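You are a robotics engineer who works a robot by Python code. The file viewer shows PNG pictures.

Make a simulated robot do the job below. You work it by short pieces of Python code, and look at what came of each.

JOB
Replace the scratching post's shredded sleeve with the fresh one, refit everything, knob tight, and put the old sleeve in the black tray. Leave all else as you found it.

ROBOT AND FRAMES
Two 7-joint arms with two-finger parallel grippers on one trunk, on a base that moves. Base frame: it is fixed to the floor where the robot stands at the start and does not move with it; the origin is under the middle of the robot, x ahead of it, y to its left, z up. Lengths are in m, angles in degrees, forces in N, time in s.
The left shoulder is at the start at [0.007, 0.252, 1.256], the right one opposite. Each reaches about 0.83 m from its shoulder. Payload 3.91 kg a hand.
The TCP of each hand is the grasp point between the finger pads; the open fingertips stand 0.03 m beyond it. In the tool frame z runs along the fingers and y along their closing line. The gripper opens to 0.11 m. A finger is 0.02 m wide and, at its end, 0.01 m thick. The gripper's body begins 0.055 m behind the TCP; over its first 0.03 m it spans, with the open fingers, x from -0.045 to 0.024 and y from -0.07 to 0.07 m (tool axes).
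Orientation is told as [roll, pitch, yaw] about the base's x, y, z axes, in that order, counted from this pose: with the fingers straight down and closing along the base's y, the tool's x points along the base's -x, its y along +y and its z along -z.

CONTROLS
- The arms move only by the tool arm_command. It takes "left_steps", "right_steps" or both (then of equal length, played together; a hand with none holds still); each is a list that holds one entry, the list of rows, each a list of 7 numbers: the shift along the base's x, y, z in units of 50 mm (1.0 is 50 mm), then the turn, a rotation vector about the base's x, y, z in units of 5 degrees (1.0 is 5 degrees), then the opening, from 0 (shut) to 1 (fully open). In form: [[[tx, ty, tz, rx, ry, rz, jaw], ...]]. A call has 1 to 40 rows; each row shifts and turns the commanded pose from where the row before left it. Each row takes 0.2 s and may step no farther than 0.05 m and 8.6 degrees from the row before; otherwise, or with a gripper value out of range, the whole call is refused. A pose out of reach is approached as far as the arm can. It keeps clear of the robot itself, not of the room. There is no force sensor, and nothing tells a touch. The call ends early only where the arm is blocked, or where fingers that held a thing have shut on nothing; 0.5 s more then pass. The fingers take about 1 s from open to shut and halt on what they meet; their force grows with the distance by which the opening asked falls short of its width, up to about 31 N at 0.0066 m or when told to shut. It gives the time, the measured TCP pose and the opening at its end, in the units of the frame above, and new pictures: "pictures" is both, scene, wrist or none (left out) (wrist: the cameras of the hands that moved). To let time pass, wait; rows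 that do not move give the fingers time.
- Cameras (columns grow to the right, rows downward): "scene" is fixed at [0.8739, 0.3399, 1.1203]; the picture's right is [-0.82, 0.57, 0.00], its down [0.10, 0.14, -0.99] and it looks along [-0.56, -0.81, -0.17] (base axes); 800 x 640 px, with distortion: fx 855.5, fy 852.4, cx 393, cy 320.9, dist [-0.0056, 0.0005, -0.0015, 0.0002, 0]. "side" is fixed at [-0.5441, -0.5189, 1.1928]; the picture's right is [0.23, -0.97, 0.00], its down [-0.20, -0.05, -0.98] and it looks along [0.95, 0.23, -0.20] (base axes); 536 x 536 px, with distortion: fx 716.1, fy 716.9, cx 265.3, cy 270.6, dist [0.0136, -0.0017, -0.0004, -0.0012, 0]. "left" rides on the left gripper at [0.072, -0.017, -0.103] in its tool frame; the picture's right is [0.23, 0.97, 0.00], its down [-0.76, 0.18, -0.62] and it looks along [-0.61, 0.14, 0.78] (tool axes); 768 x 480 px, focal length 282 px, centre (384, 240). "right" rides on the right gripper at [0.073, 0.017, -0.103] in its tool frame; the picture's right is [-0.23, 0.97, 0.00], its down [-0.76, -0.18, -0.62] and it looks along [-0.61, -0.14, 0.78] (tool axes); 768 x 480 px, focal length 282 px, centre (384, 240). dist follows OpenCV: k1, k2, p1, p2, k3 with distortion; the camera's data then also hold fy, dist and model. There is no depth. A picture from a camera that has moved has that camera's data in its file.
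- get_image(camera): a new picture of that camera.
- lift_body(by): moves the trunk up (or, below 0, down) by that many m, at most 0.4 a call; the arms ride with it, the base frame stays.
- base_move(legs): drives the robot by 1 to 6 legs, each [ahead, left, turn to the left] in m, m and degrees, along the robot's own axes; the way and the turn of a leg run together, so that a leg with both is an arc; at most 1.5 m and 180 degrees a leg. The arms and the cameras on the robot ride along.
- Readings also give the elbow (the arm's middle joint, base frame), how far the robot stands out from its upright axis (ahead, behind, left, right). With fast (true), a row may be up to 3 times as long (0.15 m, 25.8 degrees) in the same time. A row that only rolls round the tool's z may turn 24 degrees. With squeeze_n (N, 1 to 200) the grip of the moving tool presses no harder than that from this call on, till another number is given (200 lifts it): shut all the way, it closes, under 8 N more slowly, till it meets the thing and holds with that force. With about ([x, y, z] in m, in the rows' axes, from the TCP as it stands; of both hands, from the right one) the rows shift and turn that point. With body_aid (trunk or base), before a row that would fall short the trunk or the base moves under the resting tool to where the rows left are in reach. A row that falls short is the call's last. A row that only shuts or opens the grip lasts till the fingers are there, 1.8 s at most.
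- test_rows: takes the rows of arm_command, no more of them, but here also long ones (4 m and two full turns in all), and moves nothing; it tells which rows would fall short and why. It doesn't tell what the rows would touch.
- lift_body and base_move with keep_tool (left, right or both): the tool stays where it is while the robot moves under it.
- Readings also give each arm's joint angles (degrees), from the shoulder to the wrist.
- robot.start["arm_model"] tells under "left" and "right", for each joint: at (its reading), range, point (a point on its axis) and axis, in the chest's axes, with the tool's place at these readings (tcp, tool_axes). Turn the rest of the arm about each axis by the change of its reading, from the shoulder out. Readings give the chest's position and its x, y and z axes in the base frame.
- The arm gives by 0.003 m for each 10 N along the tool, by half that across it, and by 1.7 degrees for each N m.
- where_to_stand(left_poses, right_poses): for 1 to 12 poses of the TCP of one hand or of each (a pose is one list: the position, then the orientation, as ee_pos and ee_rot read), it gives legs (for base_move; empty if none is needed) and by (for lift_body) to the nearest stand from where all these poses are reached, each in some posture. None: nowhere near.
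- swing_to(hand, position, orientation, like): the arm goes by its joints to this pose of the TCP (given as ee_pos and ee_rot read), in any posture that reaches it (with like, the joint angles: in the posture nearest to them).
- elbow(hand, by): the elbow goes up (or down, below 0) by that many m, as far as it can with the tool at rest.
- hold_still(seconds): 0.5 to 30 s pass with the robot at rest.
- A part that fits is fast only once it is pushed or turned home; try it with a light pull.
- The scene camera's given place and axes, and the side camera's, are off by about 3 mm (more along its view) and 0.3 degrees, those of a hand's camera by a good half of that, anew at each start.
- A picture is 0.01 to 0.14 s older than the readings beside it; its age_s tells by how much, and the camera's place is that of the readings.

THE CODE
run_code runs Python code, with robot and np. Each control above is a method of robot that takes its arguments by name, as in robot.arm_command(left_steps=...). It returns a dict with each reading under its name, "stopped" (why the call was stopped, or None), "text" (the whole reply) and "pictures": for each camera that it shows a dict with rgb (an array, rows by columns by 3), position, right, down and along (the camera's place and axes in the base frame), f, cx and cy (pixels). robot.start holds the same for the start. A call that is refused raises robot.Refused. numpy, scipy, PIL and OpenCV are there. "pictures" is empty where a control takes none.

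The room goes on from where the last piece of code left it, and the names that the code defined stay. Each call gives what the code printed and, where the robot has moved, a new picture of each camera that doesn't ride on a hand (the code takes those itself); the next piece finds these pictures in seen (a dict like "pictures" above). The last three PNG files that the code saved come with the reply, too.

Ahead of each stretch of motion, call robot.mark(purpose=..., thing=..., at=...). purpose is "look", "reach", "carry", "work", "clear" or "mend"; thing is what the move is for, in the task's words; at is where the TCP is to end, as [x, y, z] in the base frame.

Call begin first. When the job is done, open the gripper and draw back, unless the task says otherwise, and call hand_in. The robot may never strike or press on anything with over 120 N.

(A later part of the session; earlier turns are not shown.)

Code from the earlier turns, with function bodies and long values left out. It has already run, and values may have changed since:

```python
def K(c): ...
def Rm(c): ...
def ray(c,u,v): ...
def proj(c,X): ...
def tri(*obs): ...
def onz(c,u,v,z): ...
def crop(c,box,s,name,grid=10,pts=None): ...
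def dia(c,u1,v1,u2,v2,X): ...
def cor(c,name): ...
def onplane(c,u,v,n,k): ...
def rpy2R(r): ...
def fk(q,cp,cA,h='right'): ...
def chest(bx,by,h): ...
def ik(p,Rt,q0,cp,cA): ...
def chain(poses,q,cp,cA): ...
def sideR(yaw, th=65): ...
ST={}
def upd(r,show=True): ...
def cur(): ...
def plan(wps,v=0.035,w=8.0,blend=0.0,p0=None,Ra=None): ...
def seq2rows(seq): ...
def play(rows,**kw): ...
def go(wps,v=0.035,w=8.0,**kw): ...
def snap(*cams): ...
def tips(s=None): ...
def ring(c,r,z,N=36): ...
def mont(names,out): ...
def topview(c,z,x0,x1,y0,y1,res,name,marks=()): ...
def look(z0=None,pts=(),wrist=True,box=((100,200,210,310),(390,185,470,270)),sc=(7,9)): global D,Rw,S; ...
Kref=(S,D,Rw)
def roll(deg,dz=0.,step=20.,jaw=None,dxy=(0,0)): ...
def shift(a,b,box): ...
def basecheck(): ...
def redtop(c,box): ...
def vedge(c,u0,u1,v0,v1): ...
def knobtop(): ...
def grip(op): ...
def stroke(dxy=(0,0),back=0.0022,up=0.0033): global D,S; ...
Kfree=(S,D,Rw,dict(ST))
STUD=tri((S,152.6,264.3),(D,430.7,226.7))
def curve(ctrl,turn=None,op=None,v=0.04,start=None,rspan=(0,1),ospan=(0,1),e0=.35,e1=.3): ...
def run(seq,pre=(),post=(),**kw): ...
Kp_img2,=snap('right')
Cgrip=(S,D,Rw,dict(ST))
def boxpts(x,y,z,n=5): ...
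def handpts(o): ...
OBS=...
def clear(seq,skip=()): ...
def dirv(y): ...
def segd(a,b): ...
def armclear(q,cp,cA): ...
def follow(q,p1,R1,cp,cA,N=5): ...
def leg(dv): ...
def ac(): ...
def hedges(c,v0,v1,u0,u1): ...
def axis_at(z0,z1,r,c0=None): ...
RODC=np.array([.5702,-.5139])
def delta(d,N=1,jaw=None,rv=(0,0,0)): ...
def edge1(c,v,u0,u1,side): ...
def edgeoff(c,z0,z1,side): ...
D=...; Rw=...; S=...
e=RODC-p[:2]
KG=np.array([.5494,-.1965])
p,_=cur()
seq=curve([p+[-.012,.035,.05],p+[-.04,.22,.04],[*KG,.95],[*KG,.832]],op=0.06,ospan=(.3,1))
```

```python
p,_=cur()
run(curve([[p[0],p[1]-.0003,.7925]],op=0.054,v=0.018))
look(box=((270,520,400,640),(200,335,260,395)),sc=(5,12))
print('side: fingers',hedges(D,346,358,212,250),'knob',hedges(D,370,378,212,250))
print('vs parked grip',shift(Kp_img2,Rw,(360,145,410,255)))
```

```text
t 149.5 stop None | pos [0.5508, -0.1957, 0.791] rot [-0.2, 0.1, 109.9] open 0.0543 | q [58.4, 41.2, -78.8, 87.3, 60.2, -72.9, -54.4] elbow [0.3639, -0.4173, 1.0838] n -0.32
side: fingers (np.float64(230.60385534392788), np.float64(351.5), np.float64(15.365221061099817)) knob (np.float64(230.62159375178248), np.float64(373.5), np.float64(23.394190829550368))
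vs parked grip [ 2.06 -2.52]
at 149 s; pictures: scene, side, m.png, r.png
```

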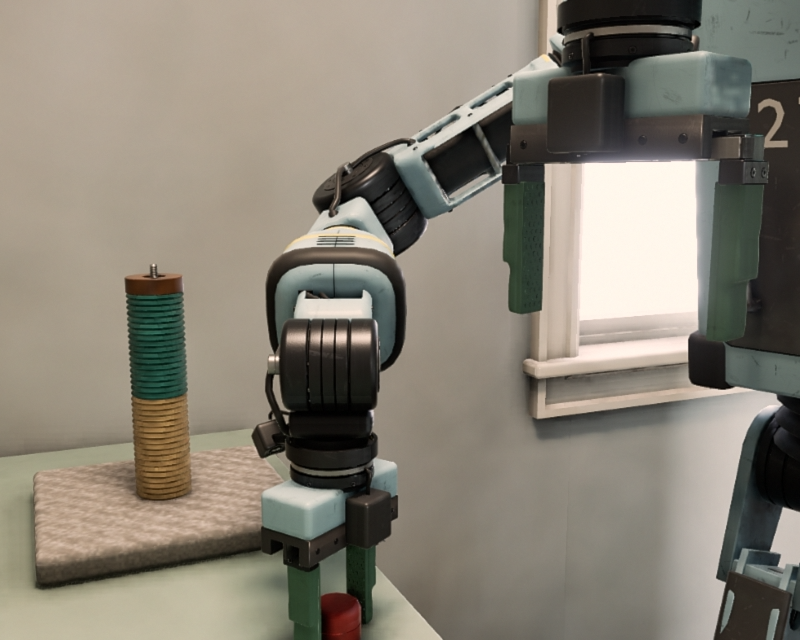

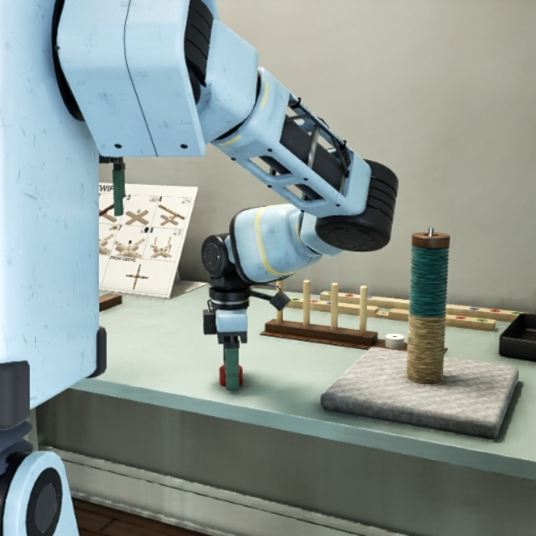

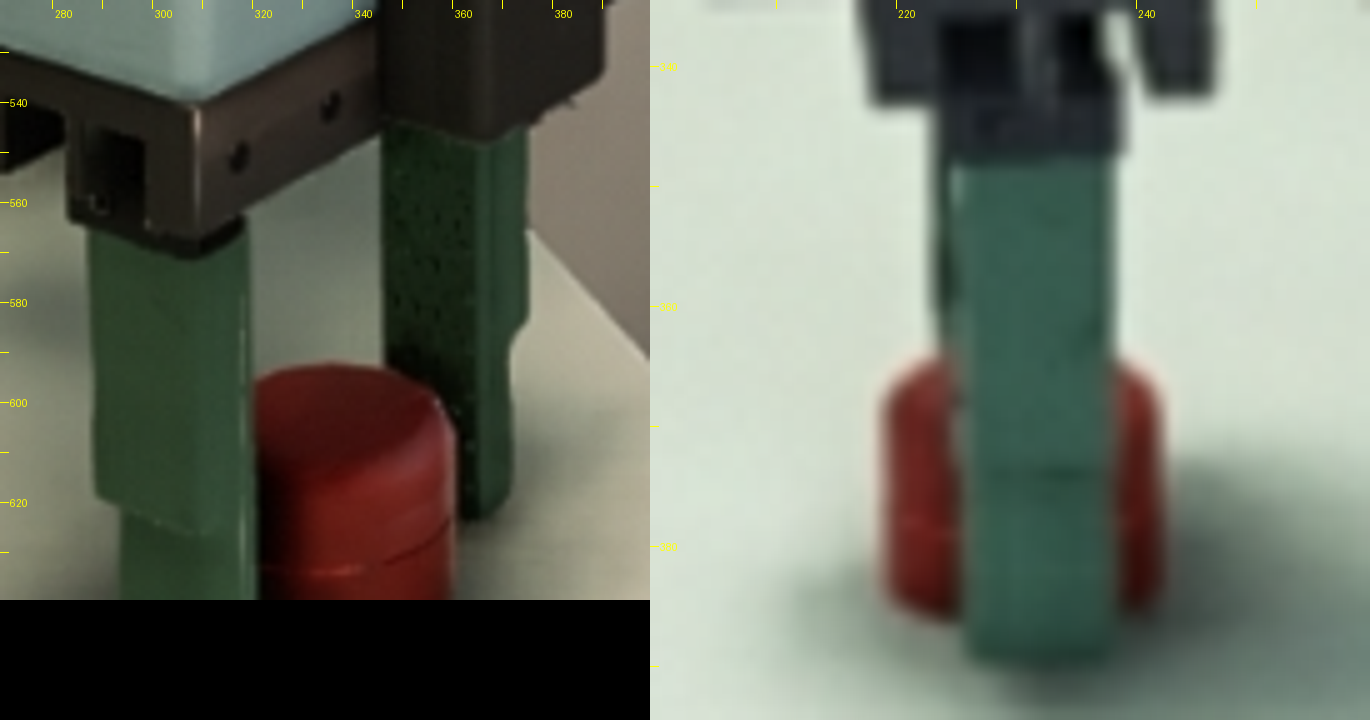

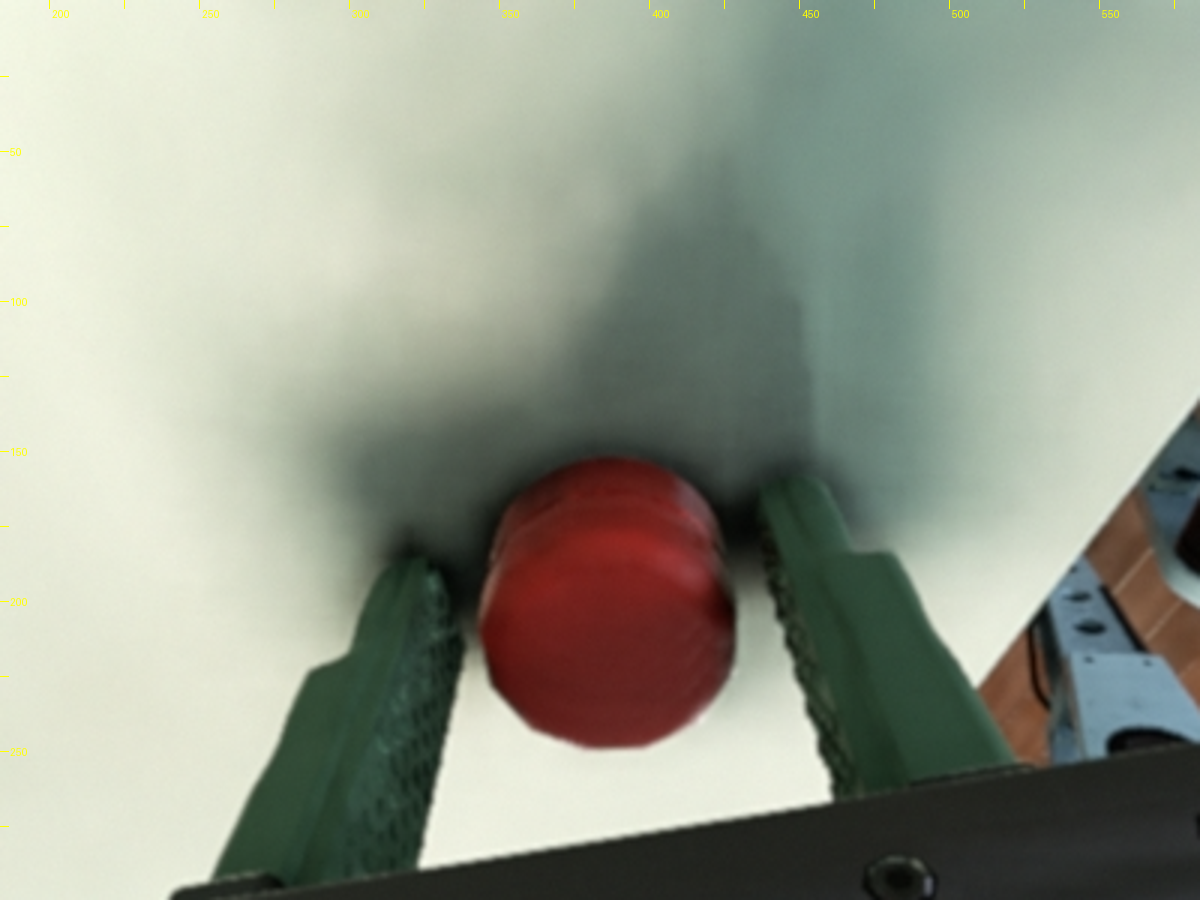

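```python
play(grip(0));K2,=snap('right')
del OBS['knob']
SC=np.array([.5703,-.5136])
robot.mark(purpose='carry',thing='knob',at=[*SC,1.056])
p,_=cur()
a=curve([p+[0,0,.2],[.555,-.30,1.13],[.569,-.49,1.105],[*SC,1.08]],turn=[0,0,167])
b=curve([[*SC,1.068]],start=a[-1],v=0.007,e0=1,e1=.6)
if clear(a)>0.012 and ST['right_opening']>.034: run(a+b[1:])
look(box=((110,215,200,300),(400,195,460,250)),sc=(9,13),pts=ring(SC,.0197,1.036))
def knobpos(zb):
    A=[];b=[]
    for c,r in ((S,.02),(D,.032)):
        a_,b_=proj(c,[[*SC,zb+.012],[*SC,zb+.006]]);w=r*c['f']/((np.array([*SC,zb])-c['position'])@c['along'])*1.04+9
        um=a_[0];u,v,wd=hedges(c,int(round(a_[1])),int(round(b_[1]))+1,int(um-w),int(um+w)+1)
        o,d=ray(c,u,v);nn=np.array([-d[1],d[0]]);A.append(nn);b.append(nn@o[:2])
    return np.linalg.solve(A,b).round(4)
print('knob',knobpos(1.035),'stud',axis_at(1.022,1.028,.004))
Sx,Dx=S,D
S,D=Kfree[:2];print('ref: knob just free',knobpos(1.026),'stud then',STUD[0])
S,D=Sx,Dx
```

```text
t 150.0 stop None | pos [0.5507, -0.1973, 0.79] rot [-0.2, 0.1, 110.0] open 0.0382 | q [58.4, 41.2, -78.8, 87.2, 60.3, -72.9, -54.6] elbow [0.3639, -0.4173, 1.0838] n -0.32
clearance {'rod': 0.02, 'plate': 0.105, 'peg': 0.237, 'peg2': 0.241, 'new': 0.031}
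t 153.9 stop None | pos [0.5679, -0.5144, 1.0691] rot [0.2, 0.0, 166.9] open 0.0381 | q [81.1, 78.7, -68.2, 85.6, 86.1, -94.4, -153.0] elbow [0.2638, -0.5588, 1.237] n -0.48
knob [ 0.5689 -0.5161] stud (array([ 0.5702, -0.5141]), [6.9, 3.9])
ref: knob just free [ 0.5717 -0.5139] stud then [ 0.5708 -0.5132  1.03  ]
at 154 s; pictures: scene, side, m.png, r.png
```

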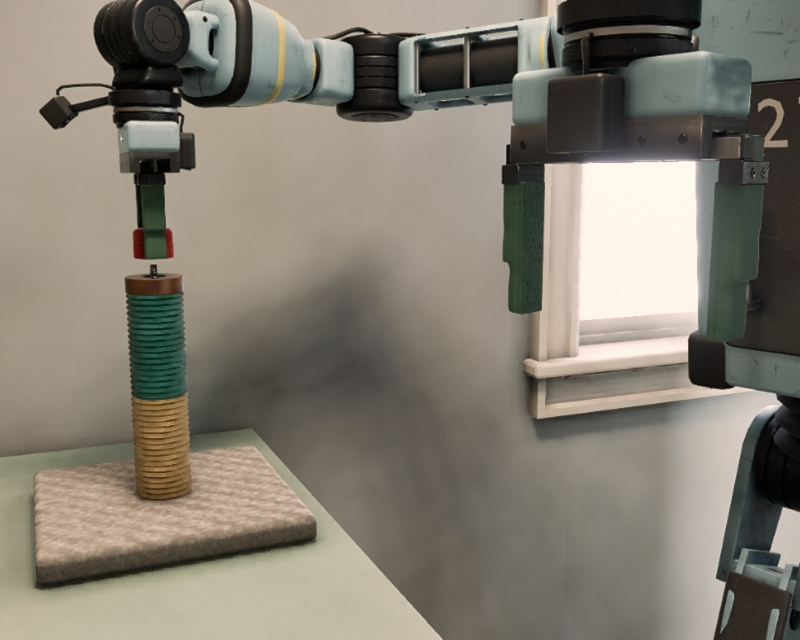

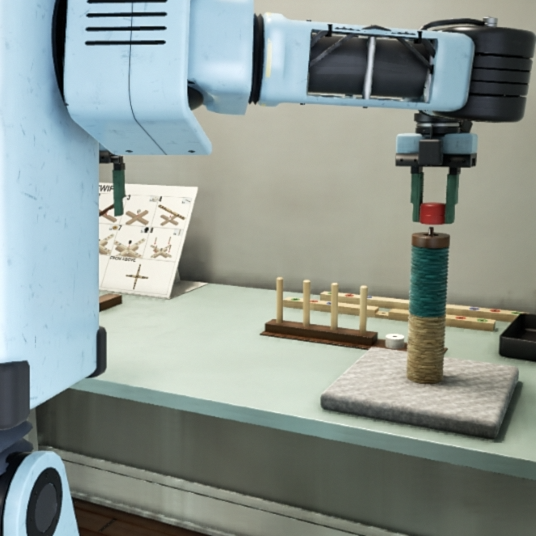

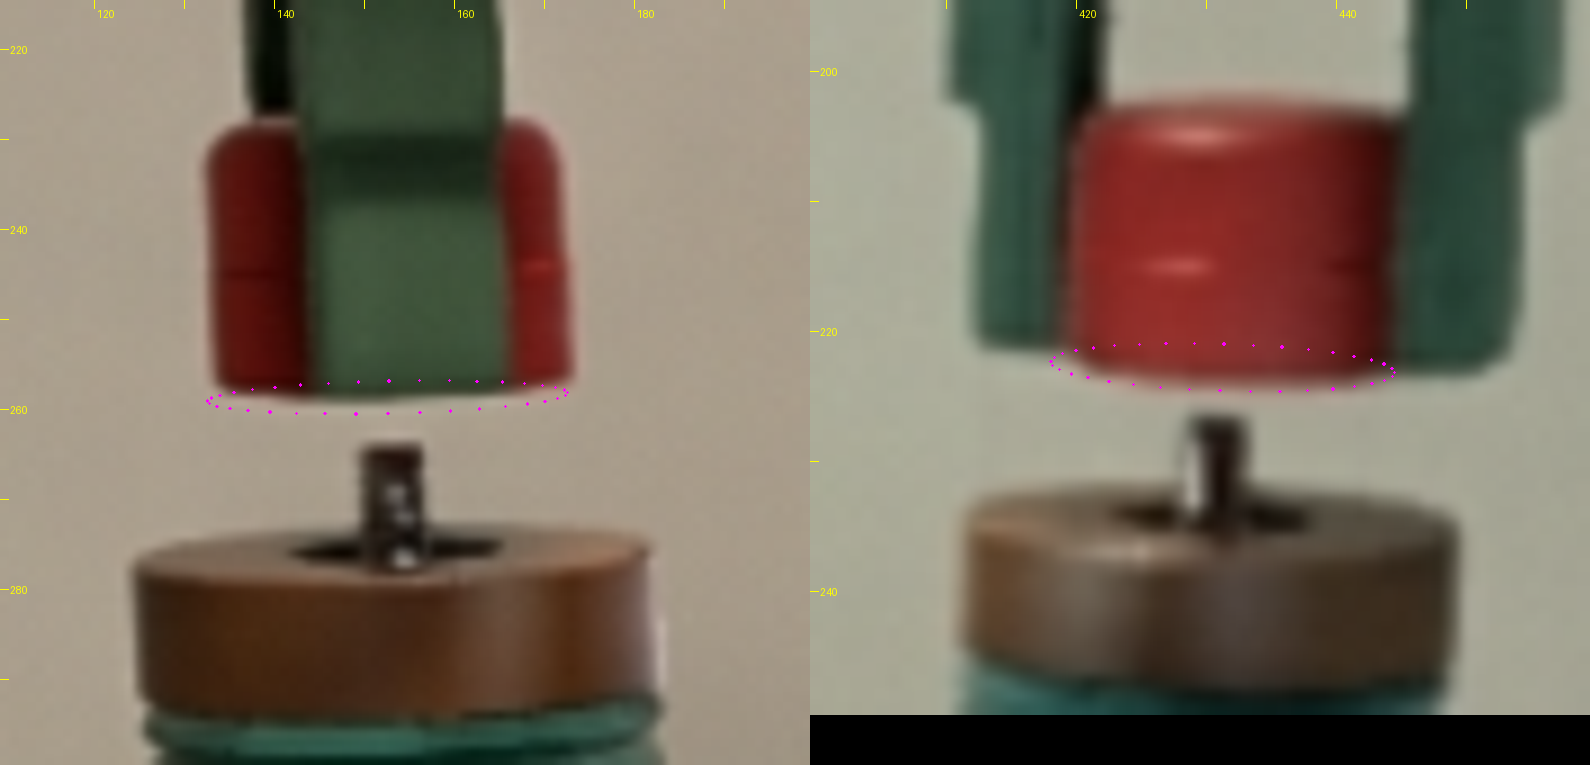

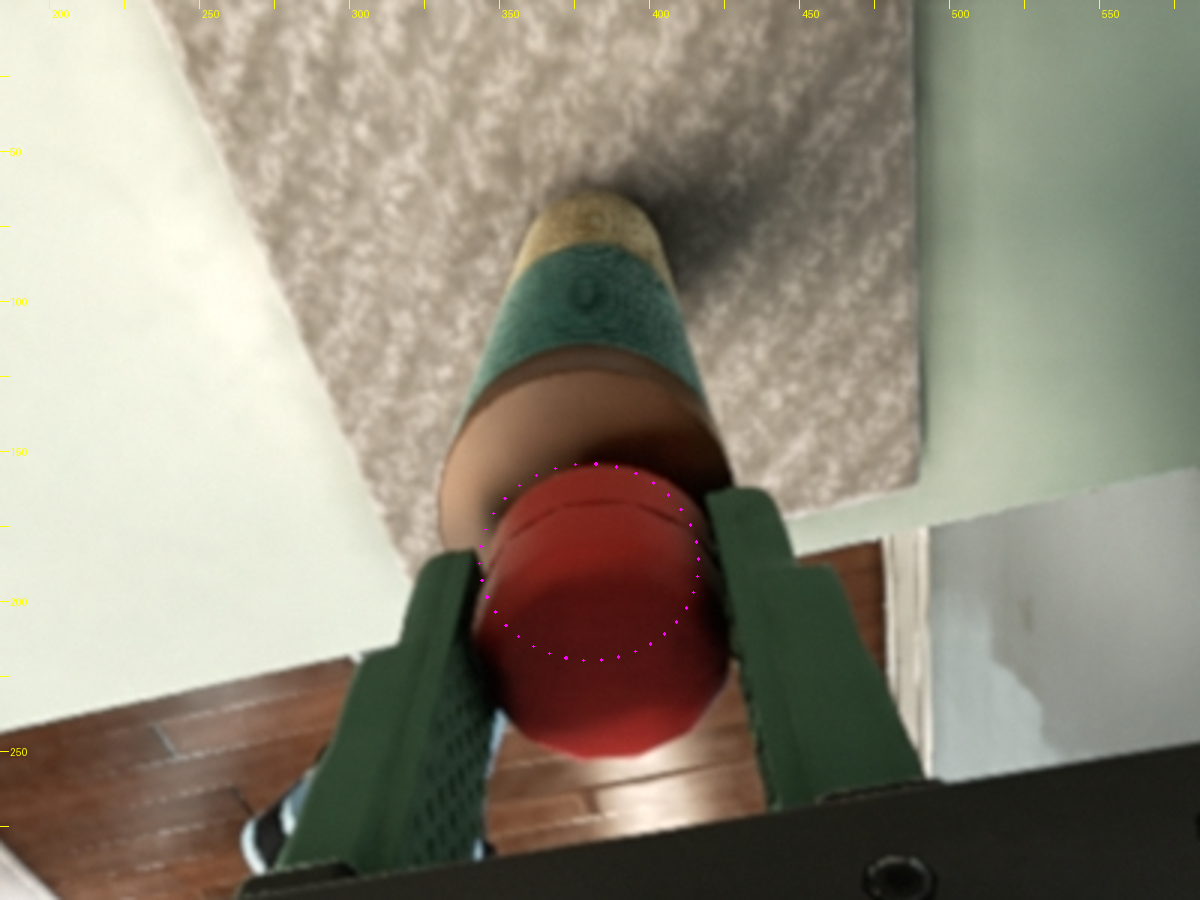

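```python
SC=np.array([.5703,-.5138])
play(delta([0.0012,0.002,-0.004],2))
S,D=snap('scene','side');k=knobpos(1.033);e=SC-k;print('knob',k,'err',e.round(4));knobtop()
if np.abs(e).max()>0.0007:
    play(delta([*(e*.9),-0.0005],1)+delta([0,0,0]))
    S,D=snap('scene','side');k=knobpos(1.032);e=SC-k;print('knob',k,'err',e.round(4));knobtop()
if np.abs(e).max()<=0.0009:
    zb=1.018+(214.02-vedge(D,427,434,195,225))*.00153;print('bottom',zb)
    play(delta([*(e*.5),1.0222-zb],4))
look(box=((110,215,200,300),(400,195,460,250)),sc=(9,13),pts=ring(SC,.0197,1.023));knobtop();print(knobpos(1.024));basecheck()
```

```text
t 154.7 stop None | pos [0.5695, -0.5124, 1.0639] rot [0.2, 0.0, 166.9] open 0.0381 | q [80.6, 78.5, -68.4, 85.9, 86.0, -93.7, -152.5] elbow [0.2633, -0.5593, 1.2353] n -0.48
knob [ 0.5694 -0.5131] err [ 0.0009 -0.0007]
knob top px: scene 225.5 (tight 246.38 ) side 205.71 (tight 214.02 )
t 155.2 stop None | pos [0.5712, -0.5125, 1.0639] rot [0.2, 0.0, 166.9] open 0.0381 | q [80.6, 78.4, -68.4, 85.6, 86.0, -93.7, -152.7] elbow [0.2699, -0.5601, 1.2387] n -0.48
knob [ 0.57   -0.5138] err [0.0003 0.    ]
knob top px: scene 226.5 (tight 246.38 ) side 205.6 (tight 214.02 )
bottom 1.0308826
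t 156.4 stop None | pos [0.5721, -0.5119, 1.0551] rot [0.1, -0.1, 166.9] open 0.0381 | q [79.8, 78.3, -68.7, 85.2, 85.9, -92.6, -152.9] elbow [0.2666, -0.5576, 1.2331] n -0.48
knob top px: scene 226.5 (tight 246.38 ) side 210.38 (tight 214.02 )
[ 0.5707 -0.5142]
base shift px [ 0.29 -0.48] [ 1.29 -0.58] [1.17 0.08] [0.7  0.38]
at 156 s; pictures: scene, side, m.png, r.png
```

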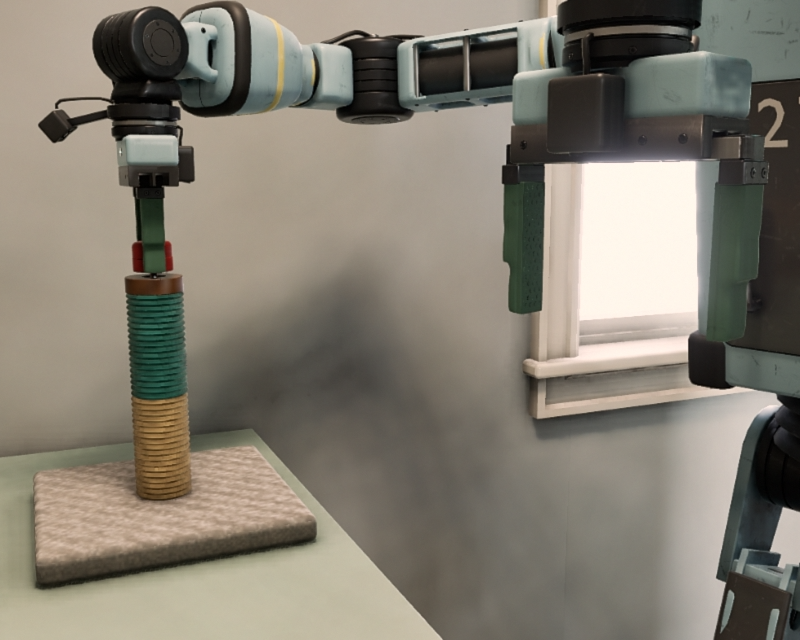

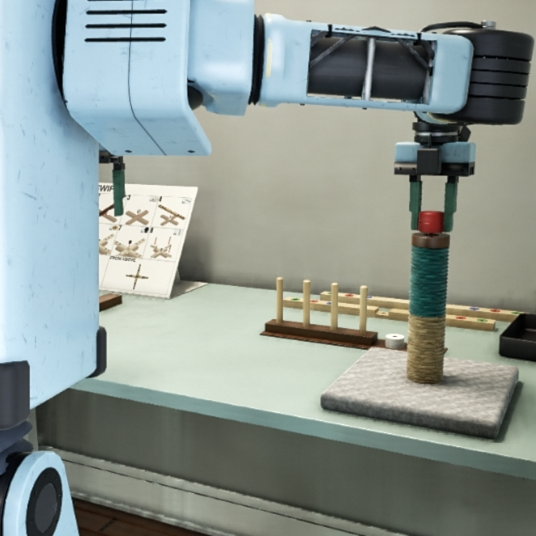

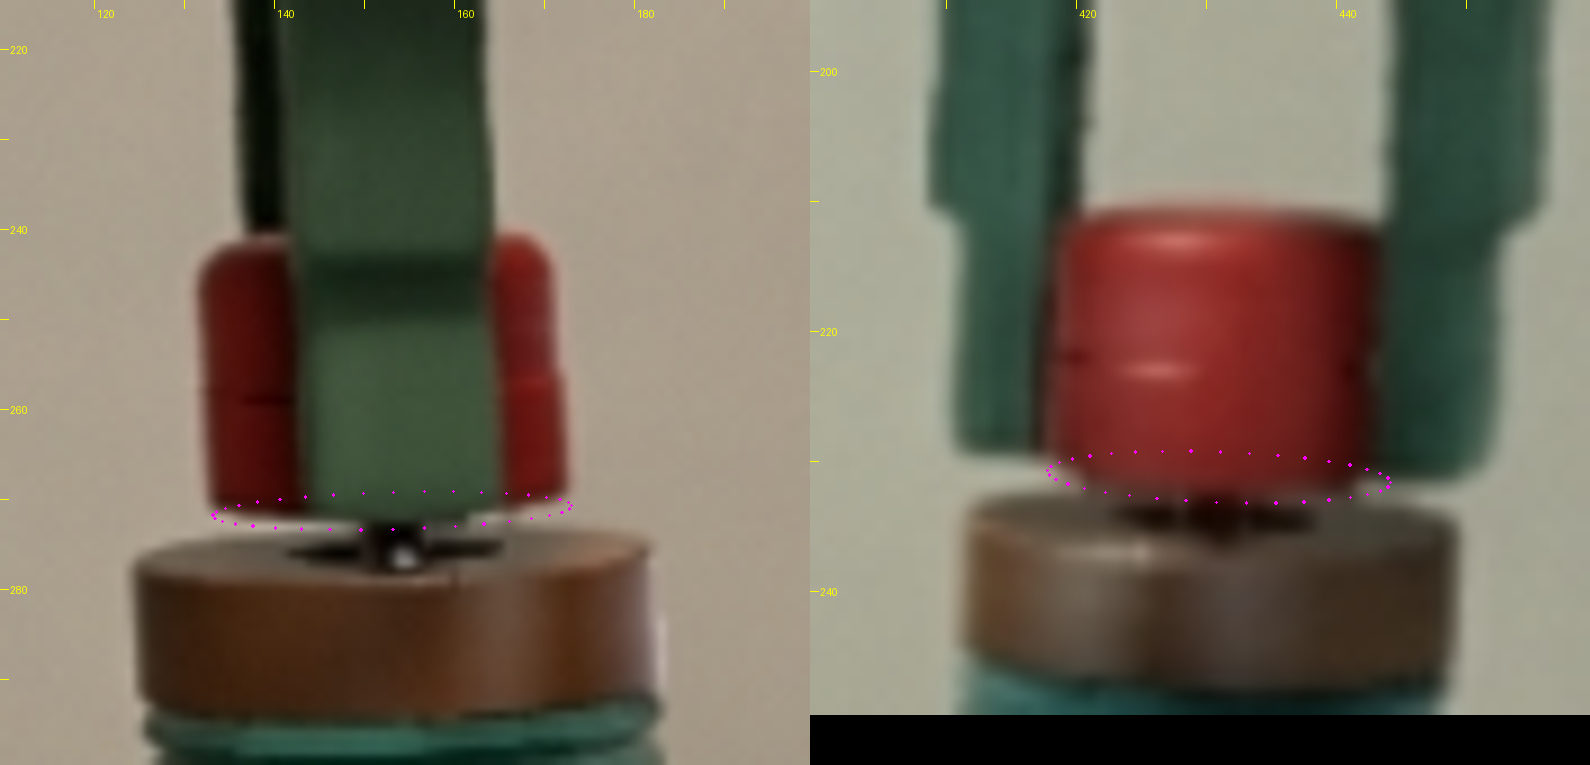

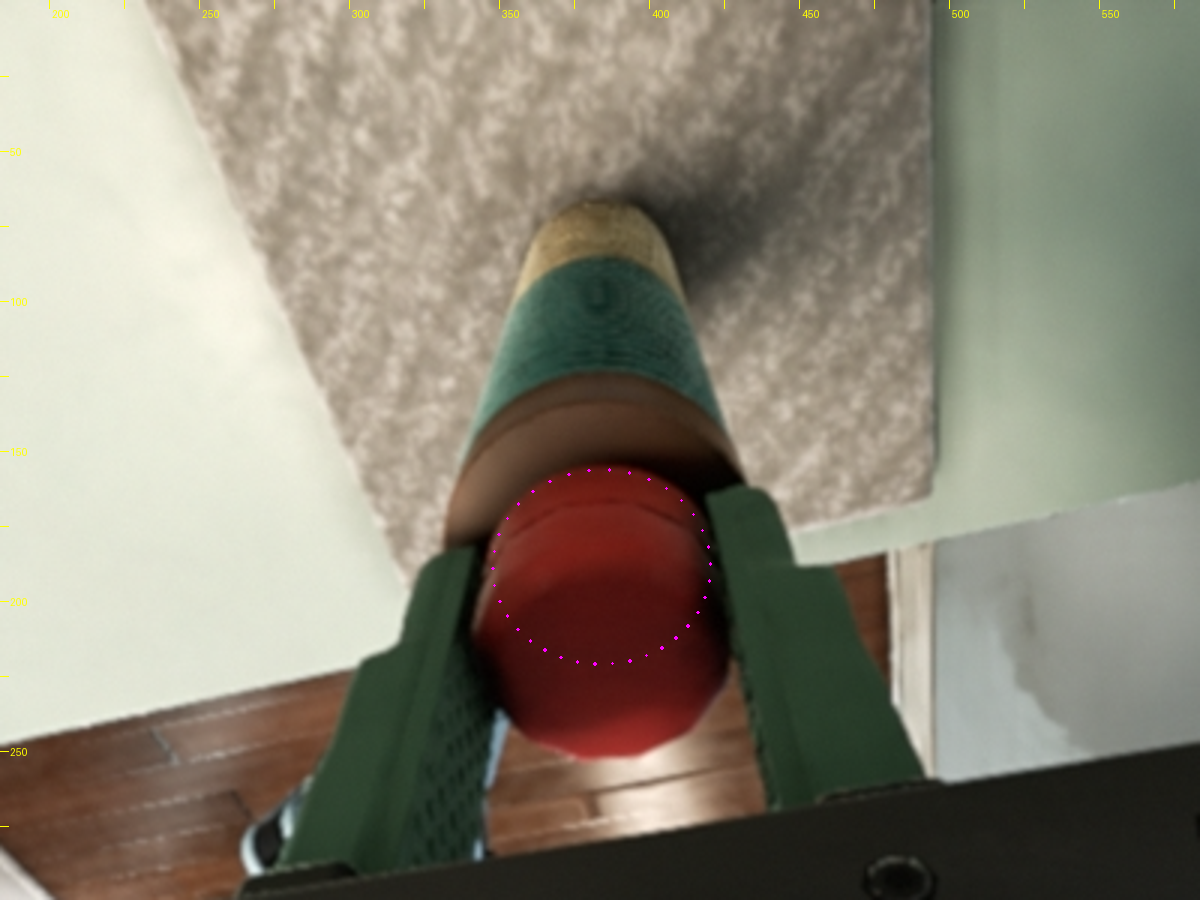

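```python
robot.mark(purpose='work',thing='knob',at=[*SC,1.051])
print('tight ref with hand on',vedge(Kref[0],146,156,225,260))
play(delta([-0.0002,0.0002,-0.0018],1)+roll(-24,dz=-0.0001,step=12)+roll(-289,dz=-0.001))
def kl():
    look(box=((110,215,200,300),(400,195,460,250)),sc=(9,13));knobtop();basecheck()
kl()
```

```text
tight ref with hand on 245.86
t 160.4 stop None | pos [0.5716, -0.512, 1.0535] rot [0.1, -0.1, -146.0] open 0.0379 | q [77.7, 78.0, -66.6, 85.1, 85.6, -92.7, 160.0] elbow [0.2637, -0.5586, 1.2325] n -0.48
knob top px: scene 242.13 (tight 246.38 ) side 212.13 (tight 214.02 )
base shift px [ 0.34 -0.53] [ 1.27 -0.58] [-0.84 -0.61] [0.77 0.41]
at 160 s; pictures: scene, side, m.png, r.png
```

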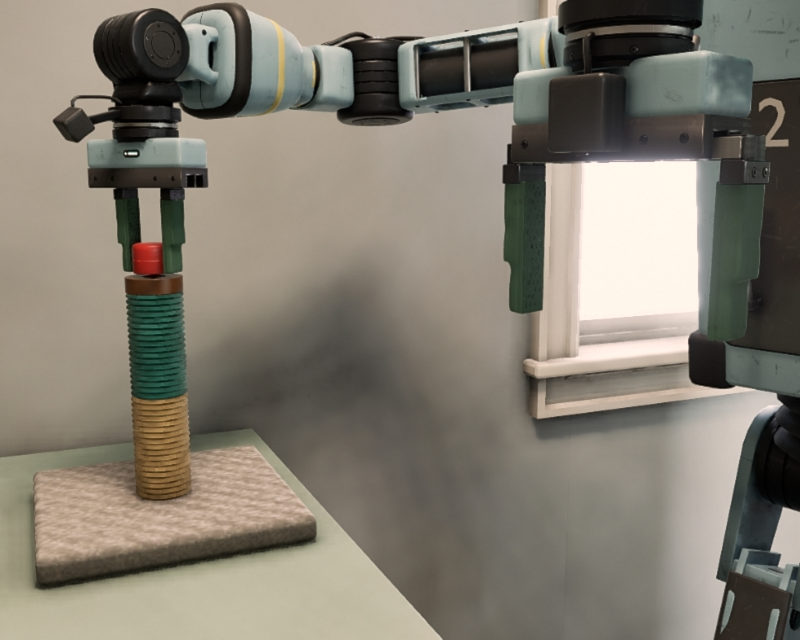

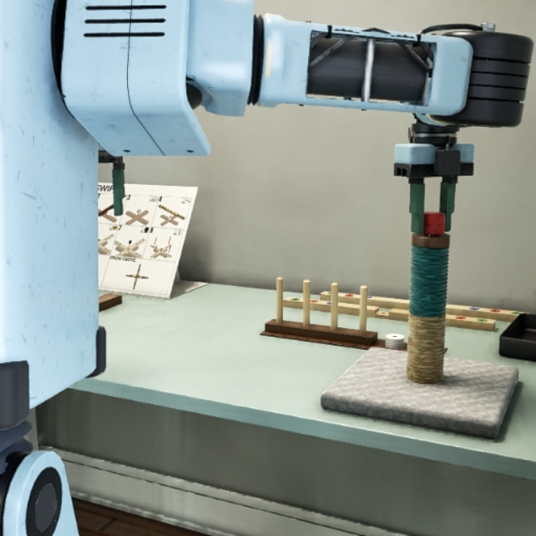

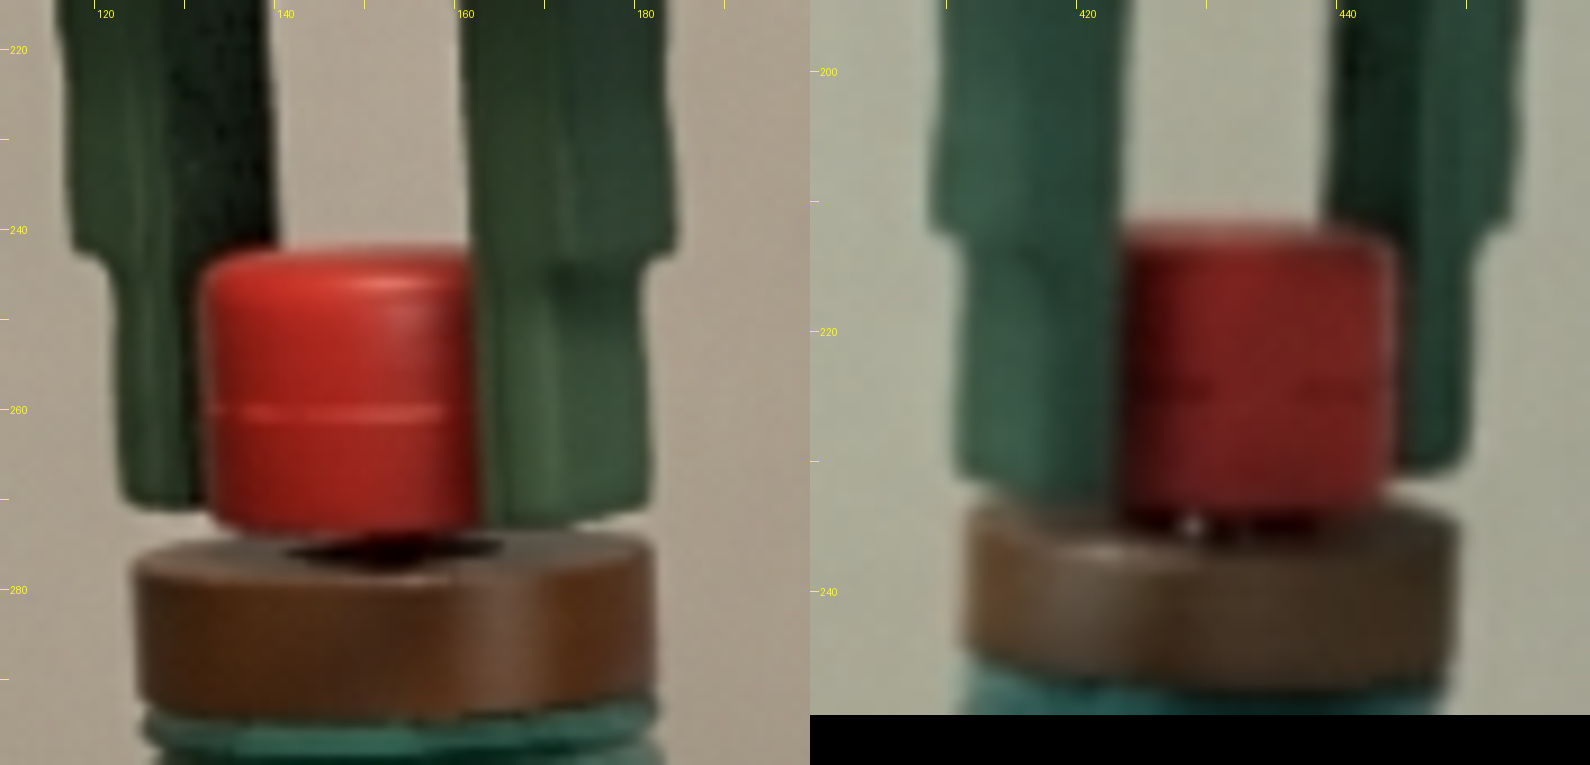

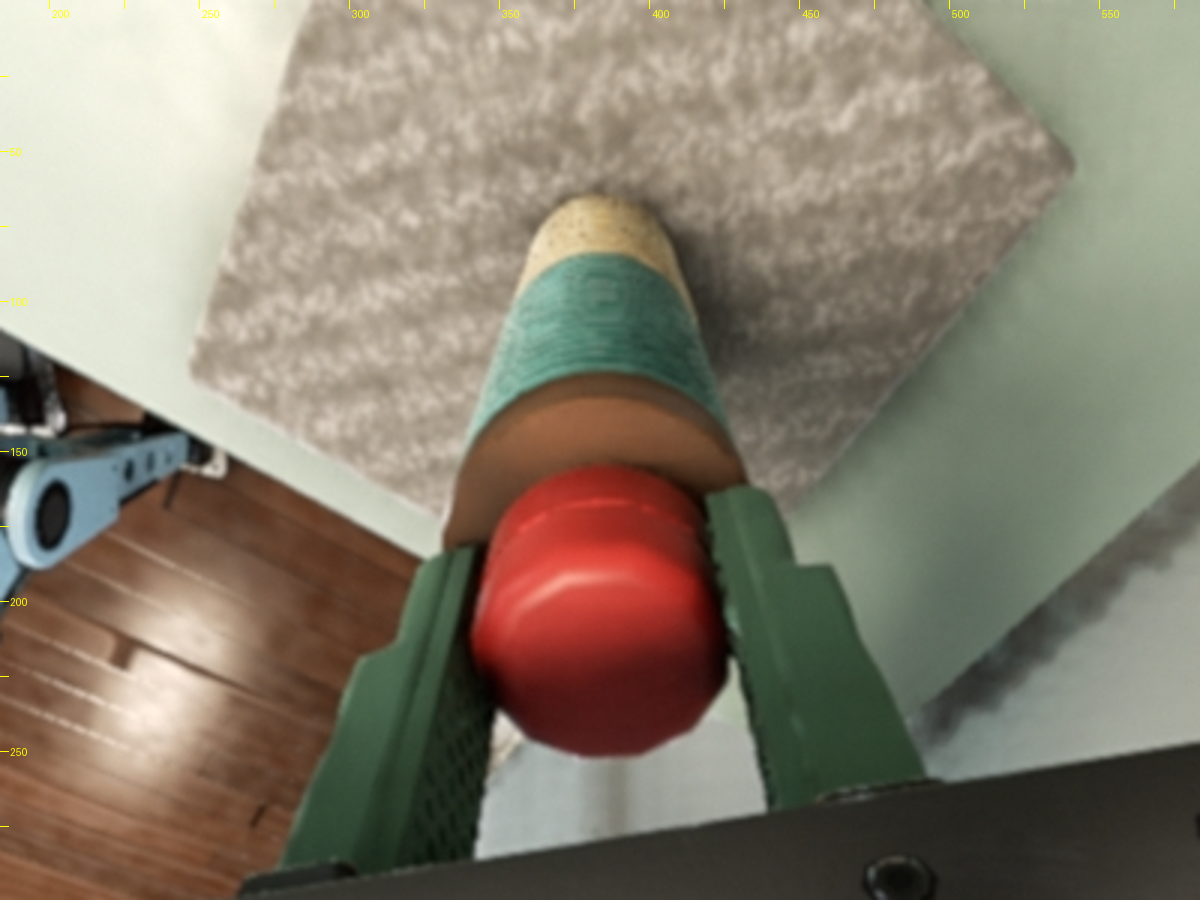

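```python
v0=vedge(S,146,156,225,260)
play(delta([0,0,0.0042],2))
S,D=snap('scene','side');knobtop();basecheck()
```

```text
t 161.1 stop None | pos [0.5717, -0.512, 1.0535] rot [0.0, -0.1, -146.1] open 0.0379 | q [77.8, 78.1, -66.5, 85.4, 85.6, -92.8, 160.2] elbow [0.2687, -0.5596, 1.2319] n -0.48
knob top px: scene 242.2 (tight 246.38 ) side 212.12 (tight 214.02 )
base shift px [ 0.31 -0.52] [ 1.23 -0.59] [-0.71 -0.63] [0.75 0.42]
at 161 s; pictures: scene, side
```

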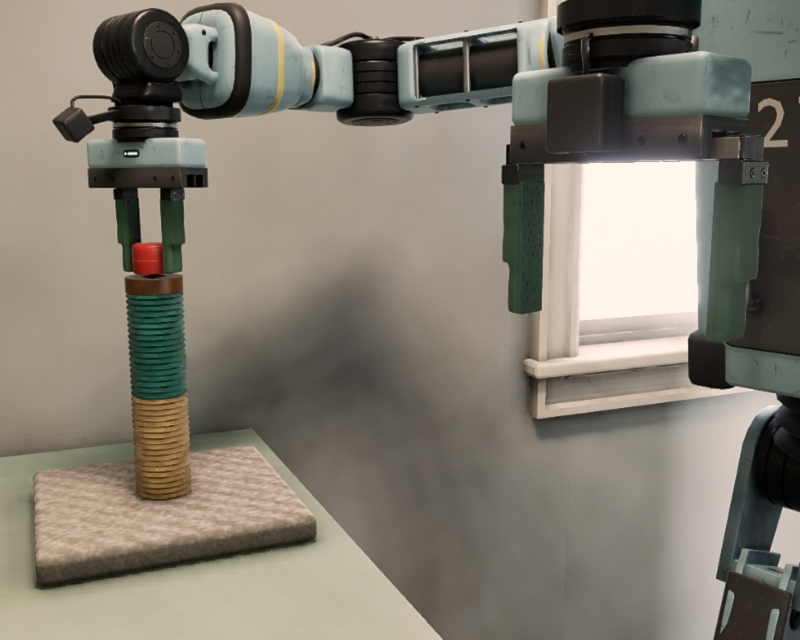

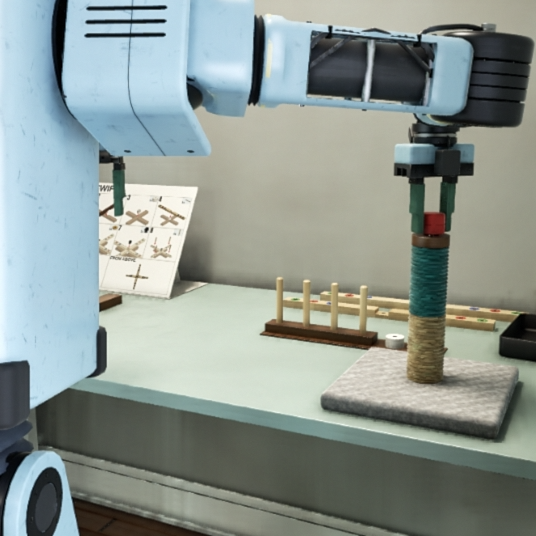

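```python
def regrip(back=313):
    global S,D
    play(grip(0.054)+roll(back,step=23,jaw=0.054))
    S,D=snap('scene','side');z=ST['right_ee_pos'][2]
    c,w=axis_at(z+.008,z+.028,.044);e=SC-c;print('fingers centre',c,w,'err',e.round(4))
    pre=delta([*(e*.8),0],1,jaw=.048) if 0.001<np.abs(e).max()<0.004 else []
    return pre+grip(0)
for i in range(2):
    play(regrip()+roll(-313,dz=-0.0012,jaw=0))
    kl()
    if ST['stopped']: break
```

```text
t 164.8 stop None | pos [0.5703, -0.5137, 1.0557] rot [0.1, 0.0, 167.4] open 0.0542 | q [77.4, 78.2, -65.5, 85.5, 85.5, -93.3, -153.4] elbow [0.2687, -0.5596, 1.2319] n -0.48
fingers centre [ 0.5703 -0.5138] [29.4, 57.6] err [0. 0.]
t 168.9 stop None | pos [0.5708, -0.5122, 1.0554] rot [-0.2, -0.2, -146.5] open 0.0386 | q [76.3, 77.8, -64.8, 85.0, 85.2, -93.4, 160.3] elbow [0.2689, -0.5566, 1.2285] n -0.48
knob top px: scene 243.23 (tight 246.38 ) side 212.74 (tight 214.02 )
base shift px [ 0.31 -0.52] [ 1.2  -0.59] [-0.8 -0.6] [0.77 0.4 ]
t 172.6 stop None | pos [0.5717, -0.5127, 1.054] rot [0.2, -0.2, 167.3] open 0.0536 | q [78.5, 77.9, -67.6, 84.7, 85.5, -92.8, -153.5] elbow [0.2679, -0.5567, 1.2322] n -0.48
fingers centre [ 0.5712 -0.5146] [30.3, 57.1] err [-0.0009  0.0008]
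t 176.6 stop None | pos [0.5716, -0.512, 1.0536] rot [-0.1, 0.1, -145.6] open 0.0388 | q [77.5, 78.3, -66.1, 85.5, 85.6, -92.6, 159.7] elbow [0.2653, -0.5594, 1.2297] n -0.48
knob top px: scene 244.11 (tight 246.38 ) side 213.26 (tight 214.02 )
base shift px [ 0.24 -0.5 ] [ 1.09 -0.56] [-0.84 -0.59] [0.81 0.36]
at 177 s; pictures: scene, side, m.png, r.png
```

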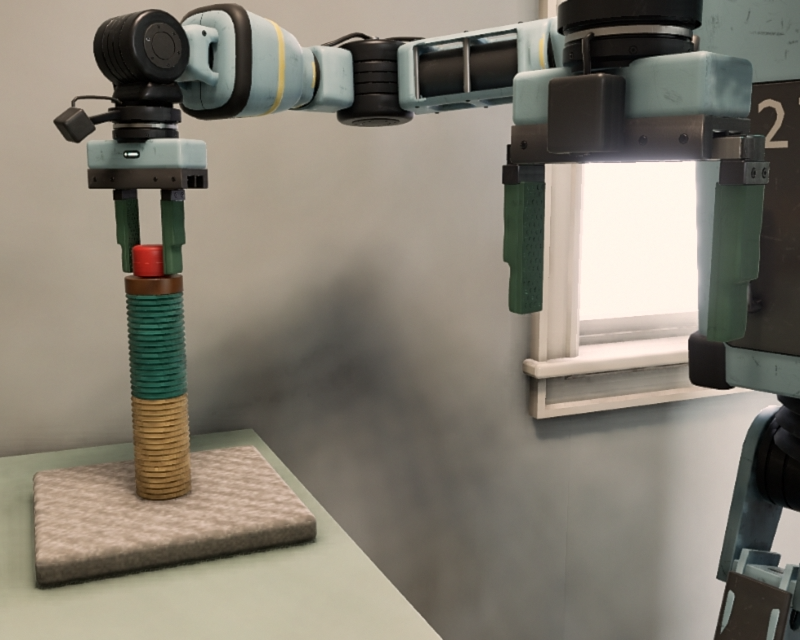

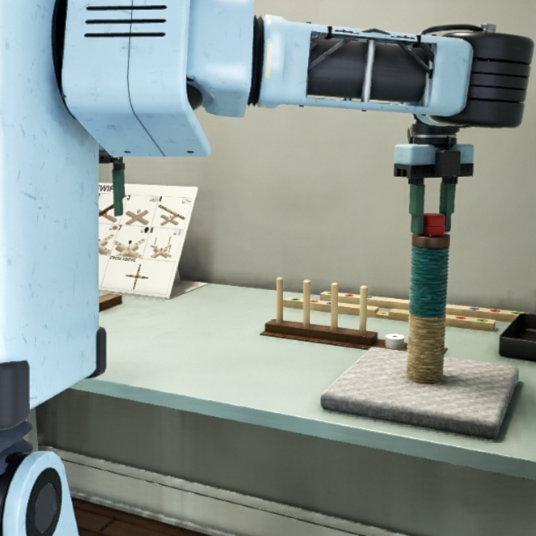

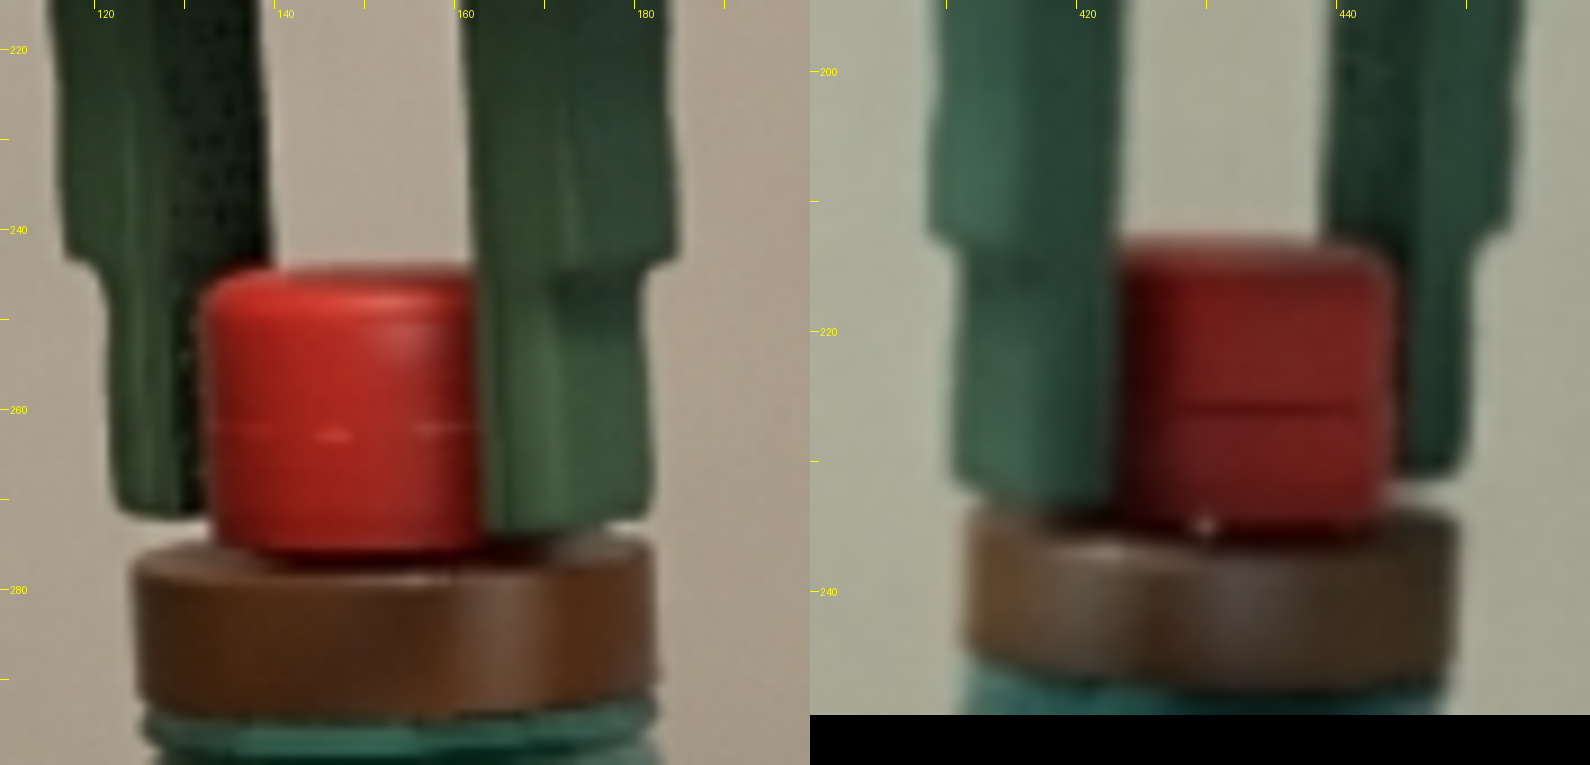

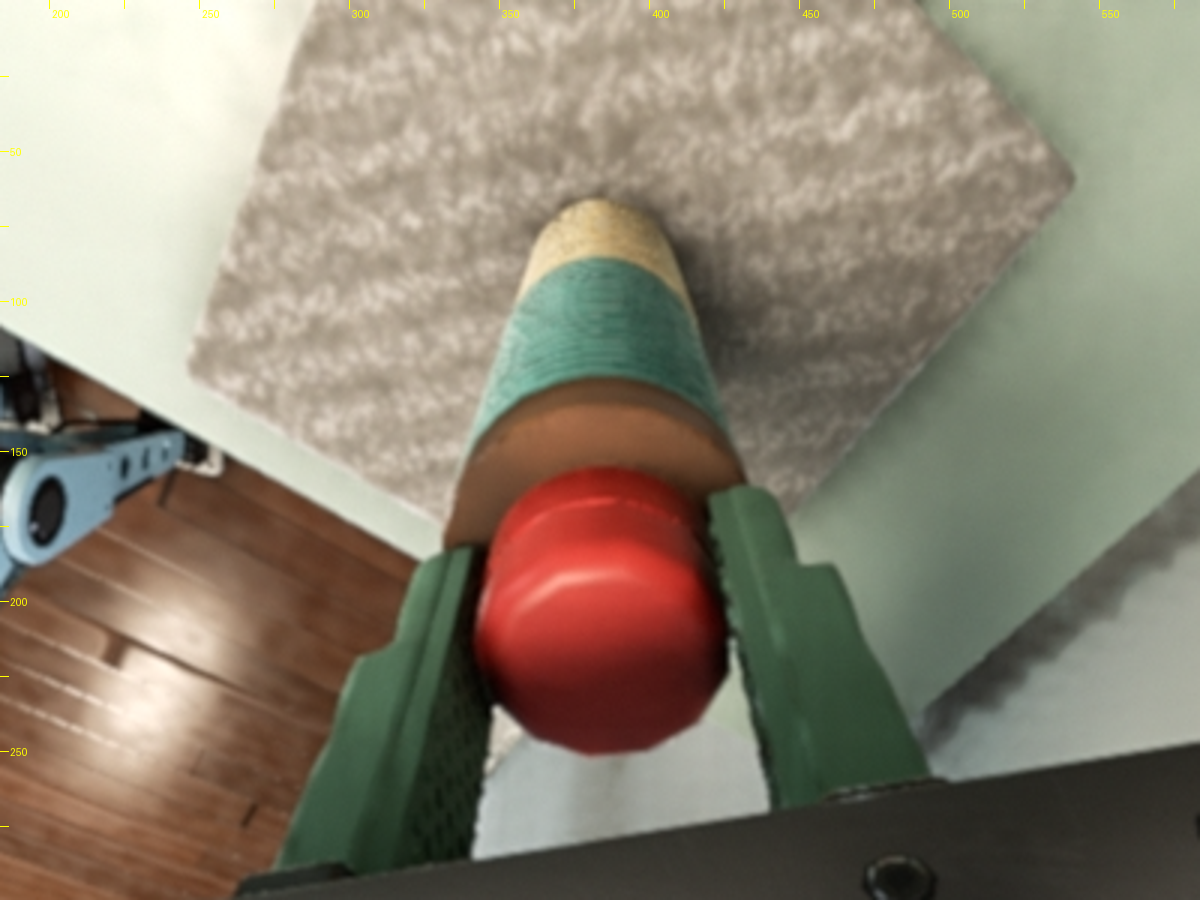

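```python
play(regrip()+roll(-313,dz=-0.0013,jaw=0))
kl()
play(regrip());Y0=ST['right_ee_rot'][2];J0=ST['right_joint angles'][6];K5=snap('scene','side','right')
play(roll(-130,dz=-0.0008,jaw=0));TURN=130
def status():
    global S,D,Rw
    S,D,Rw=snap('scene','side','right')
    lag=((ST['right_ee_rot'][2]-(Y0-TURN)+180)%360)-180
    a=shift(K5[0],S,(20,555,60,600));b=shift(K5[0],S,(290,500,330,555))
    print('turned',TURN,'lag %.1f'%lag,'opening',ST['right_opening'],'base px',a,b);return lag,a
status();kl()
```

```text
t 180.3 stop None | pos [0.5715, -0.5139, 1.0531] rot [0.0, -0.3, 167.3] open 0.0537 | q [77.6, 78.1, -66.0, 85.0, 85.6, -93.0, -153.5] elbow [0.2662, -0.5607, 1.2306] n -0.48
fingers centre [ 0.5716 -0.5146] [29.4, 57.1] err [-0.0013  0.0008]
t 184.5 stop None | pos [0.5709, -0.5115, 1.0524] rot [0.1, 0.1, -145.9] open 0.0379 | q [75.1, 78.2, -63.4, 85.9, 84.9, -92.9, 160.1] elbow [0.2634, -0.5589, 1.2271] n -0.48
knob top px: scene 245.05 (tight 246.38 ) side 213.99 (tight 214.02 )
base shift px [ 0.25 -0.51] [ 1.11 -0.58] [-0.79 -0.48] [0.81 0.34]
t 188.6 stop None | pos [0.5711, -0.5137, 1.0523] rot [0.0, -0.2, 167.6] open 0.0544 | q [77.2, 78.1, -66.6, 85.2, 85.5, -92.5, -153.6] elbow [0.2656, -0.5586, 1.2278] n -0.48
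fingers centre [ 0.5702 -0.5135] [30.3, 57.6] err [ 0.0001 -0.0003]
t 189.6 stop None | pos [0.571, -0.5137, 1.0527] rot [0.0, -0.3, 167.2] open 0.0383 | q [77.2, 78.1, -66.5, 85.2, 85.6, -92.6, -153.2] elbow [0.2656, -0.5586, 1.2278] n -0.48
t 191.4 stop None | pos [0.5711, -0.5136, 1.0522] rot [0.0, -0.4, 37.2] open 0.0383 | q [76.1, 78.4, -64.8, 85.7, 85.5, -92.3, -23.1] elbow [0.2661, -0.5585, 1.2281] n -0.48
turned 130 lag 0.0 opening 0.0383 base px [-0.    0.01] [ 0. -0.]
knob top px: scene 245.62 (tight 246.38 ) side 214.54 (tight 214.02 )
base shift px [ 0.25 -0.51] [ 1.11 -0.59] [-0.95 -0.53] [0.81 0.37]
at 191 s; pictures: scene, side, m.png, r.png
```

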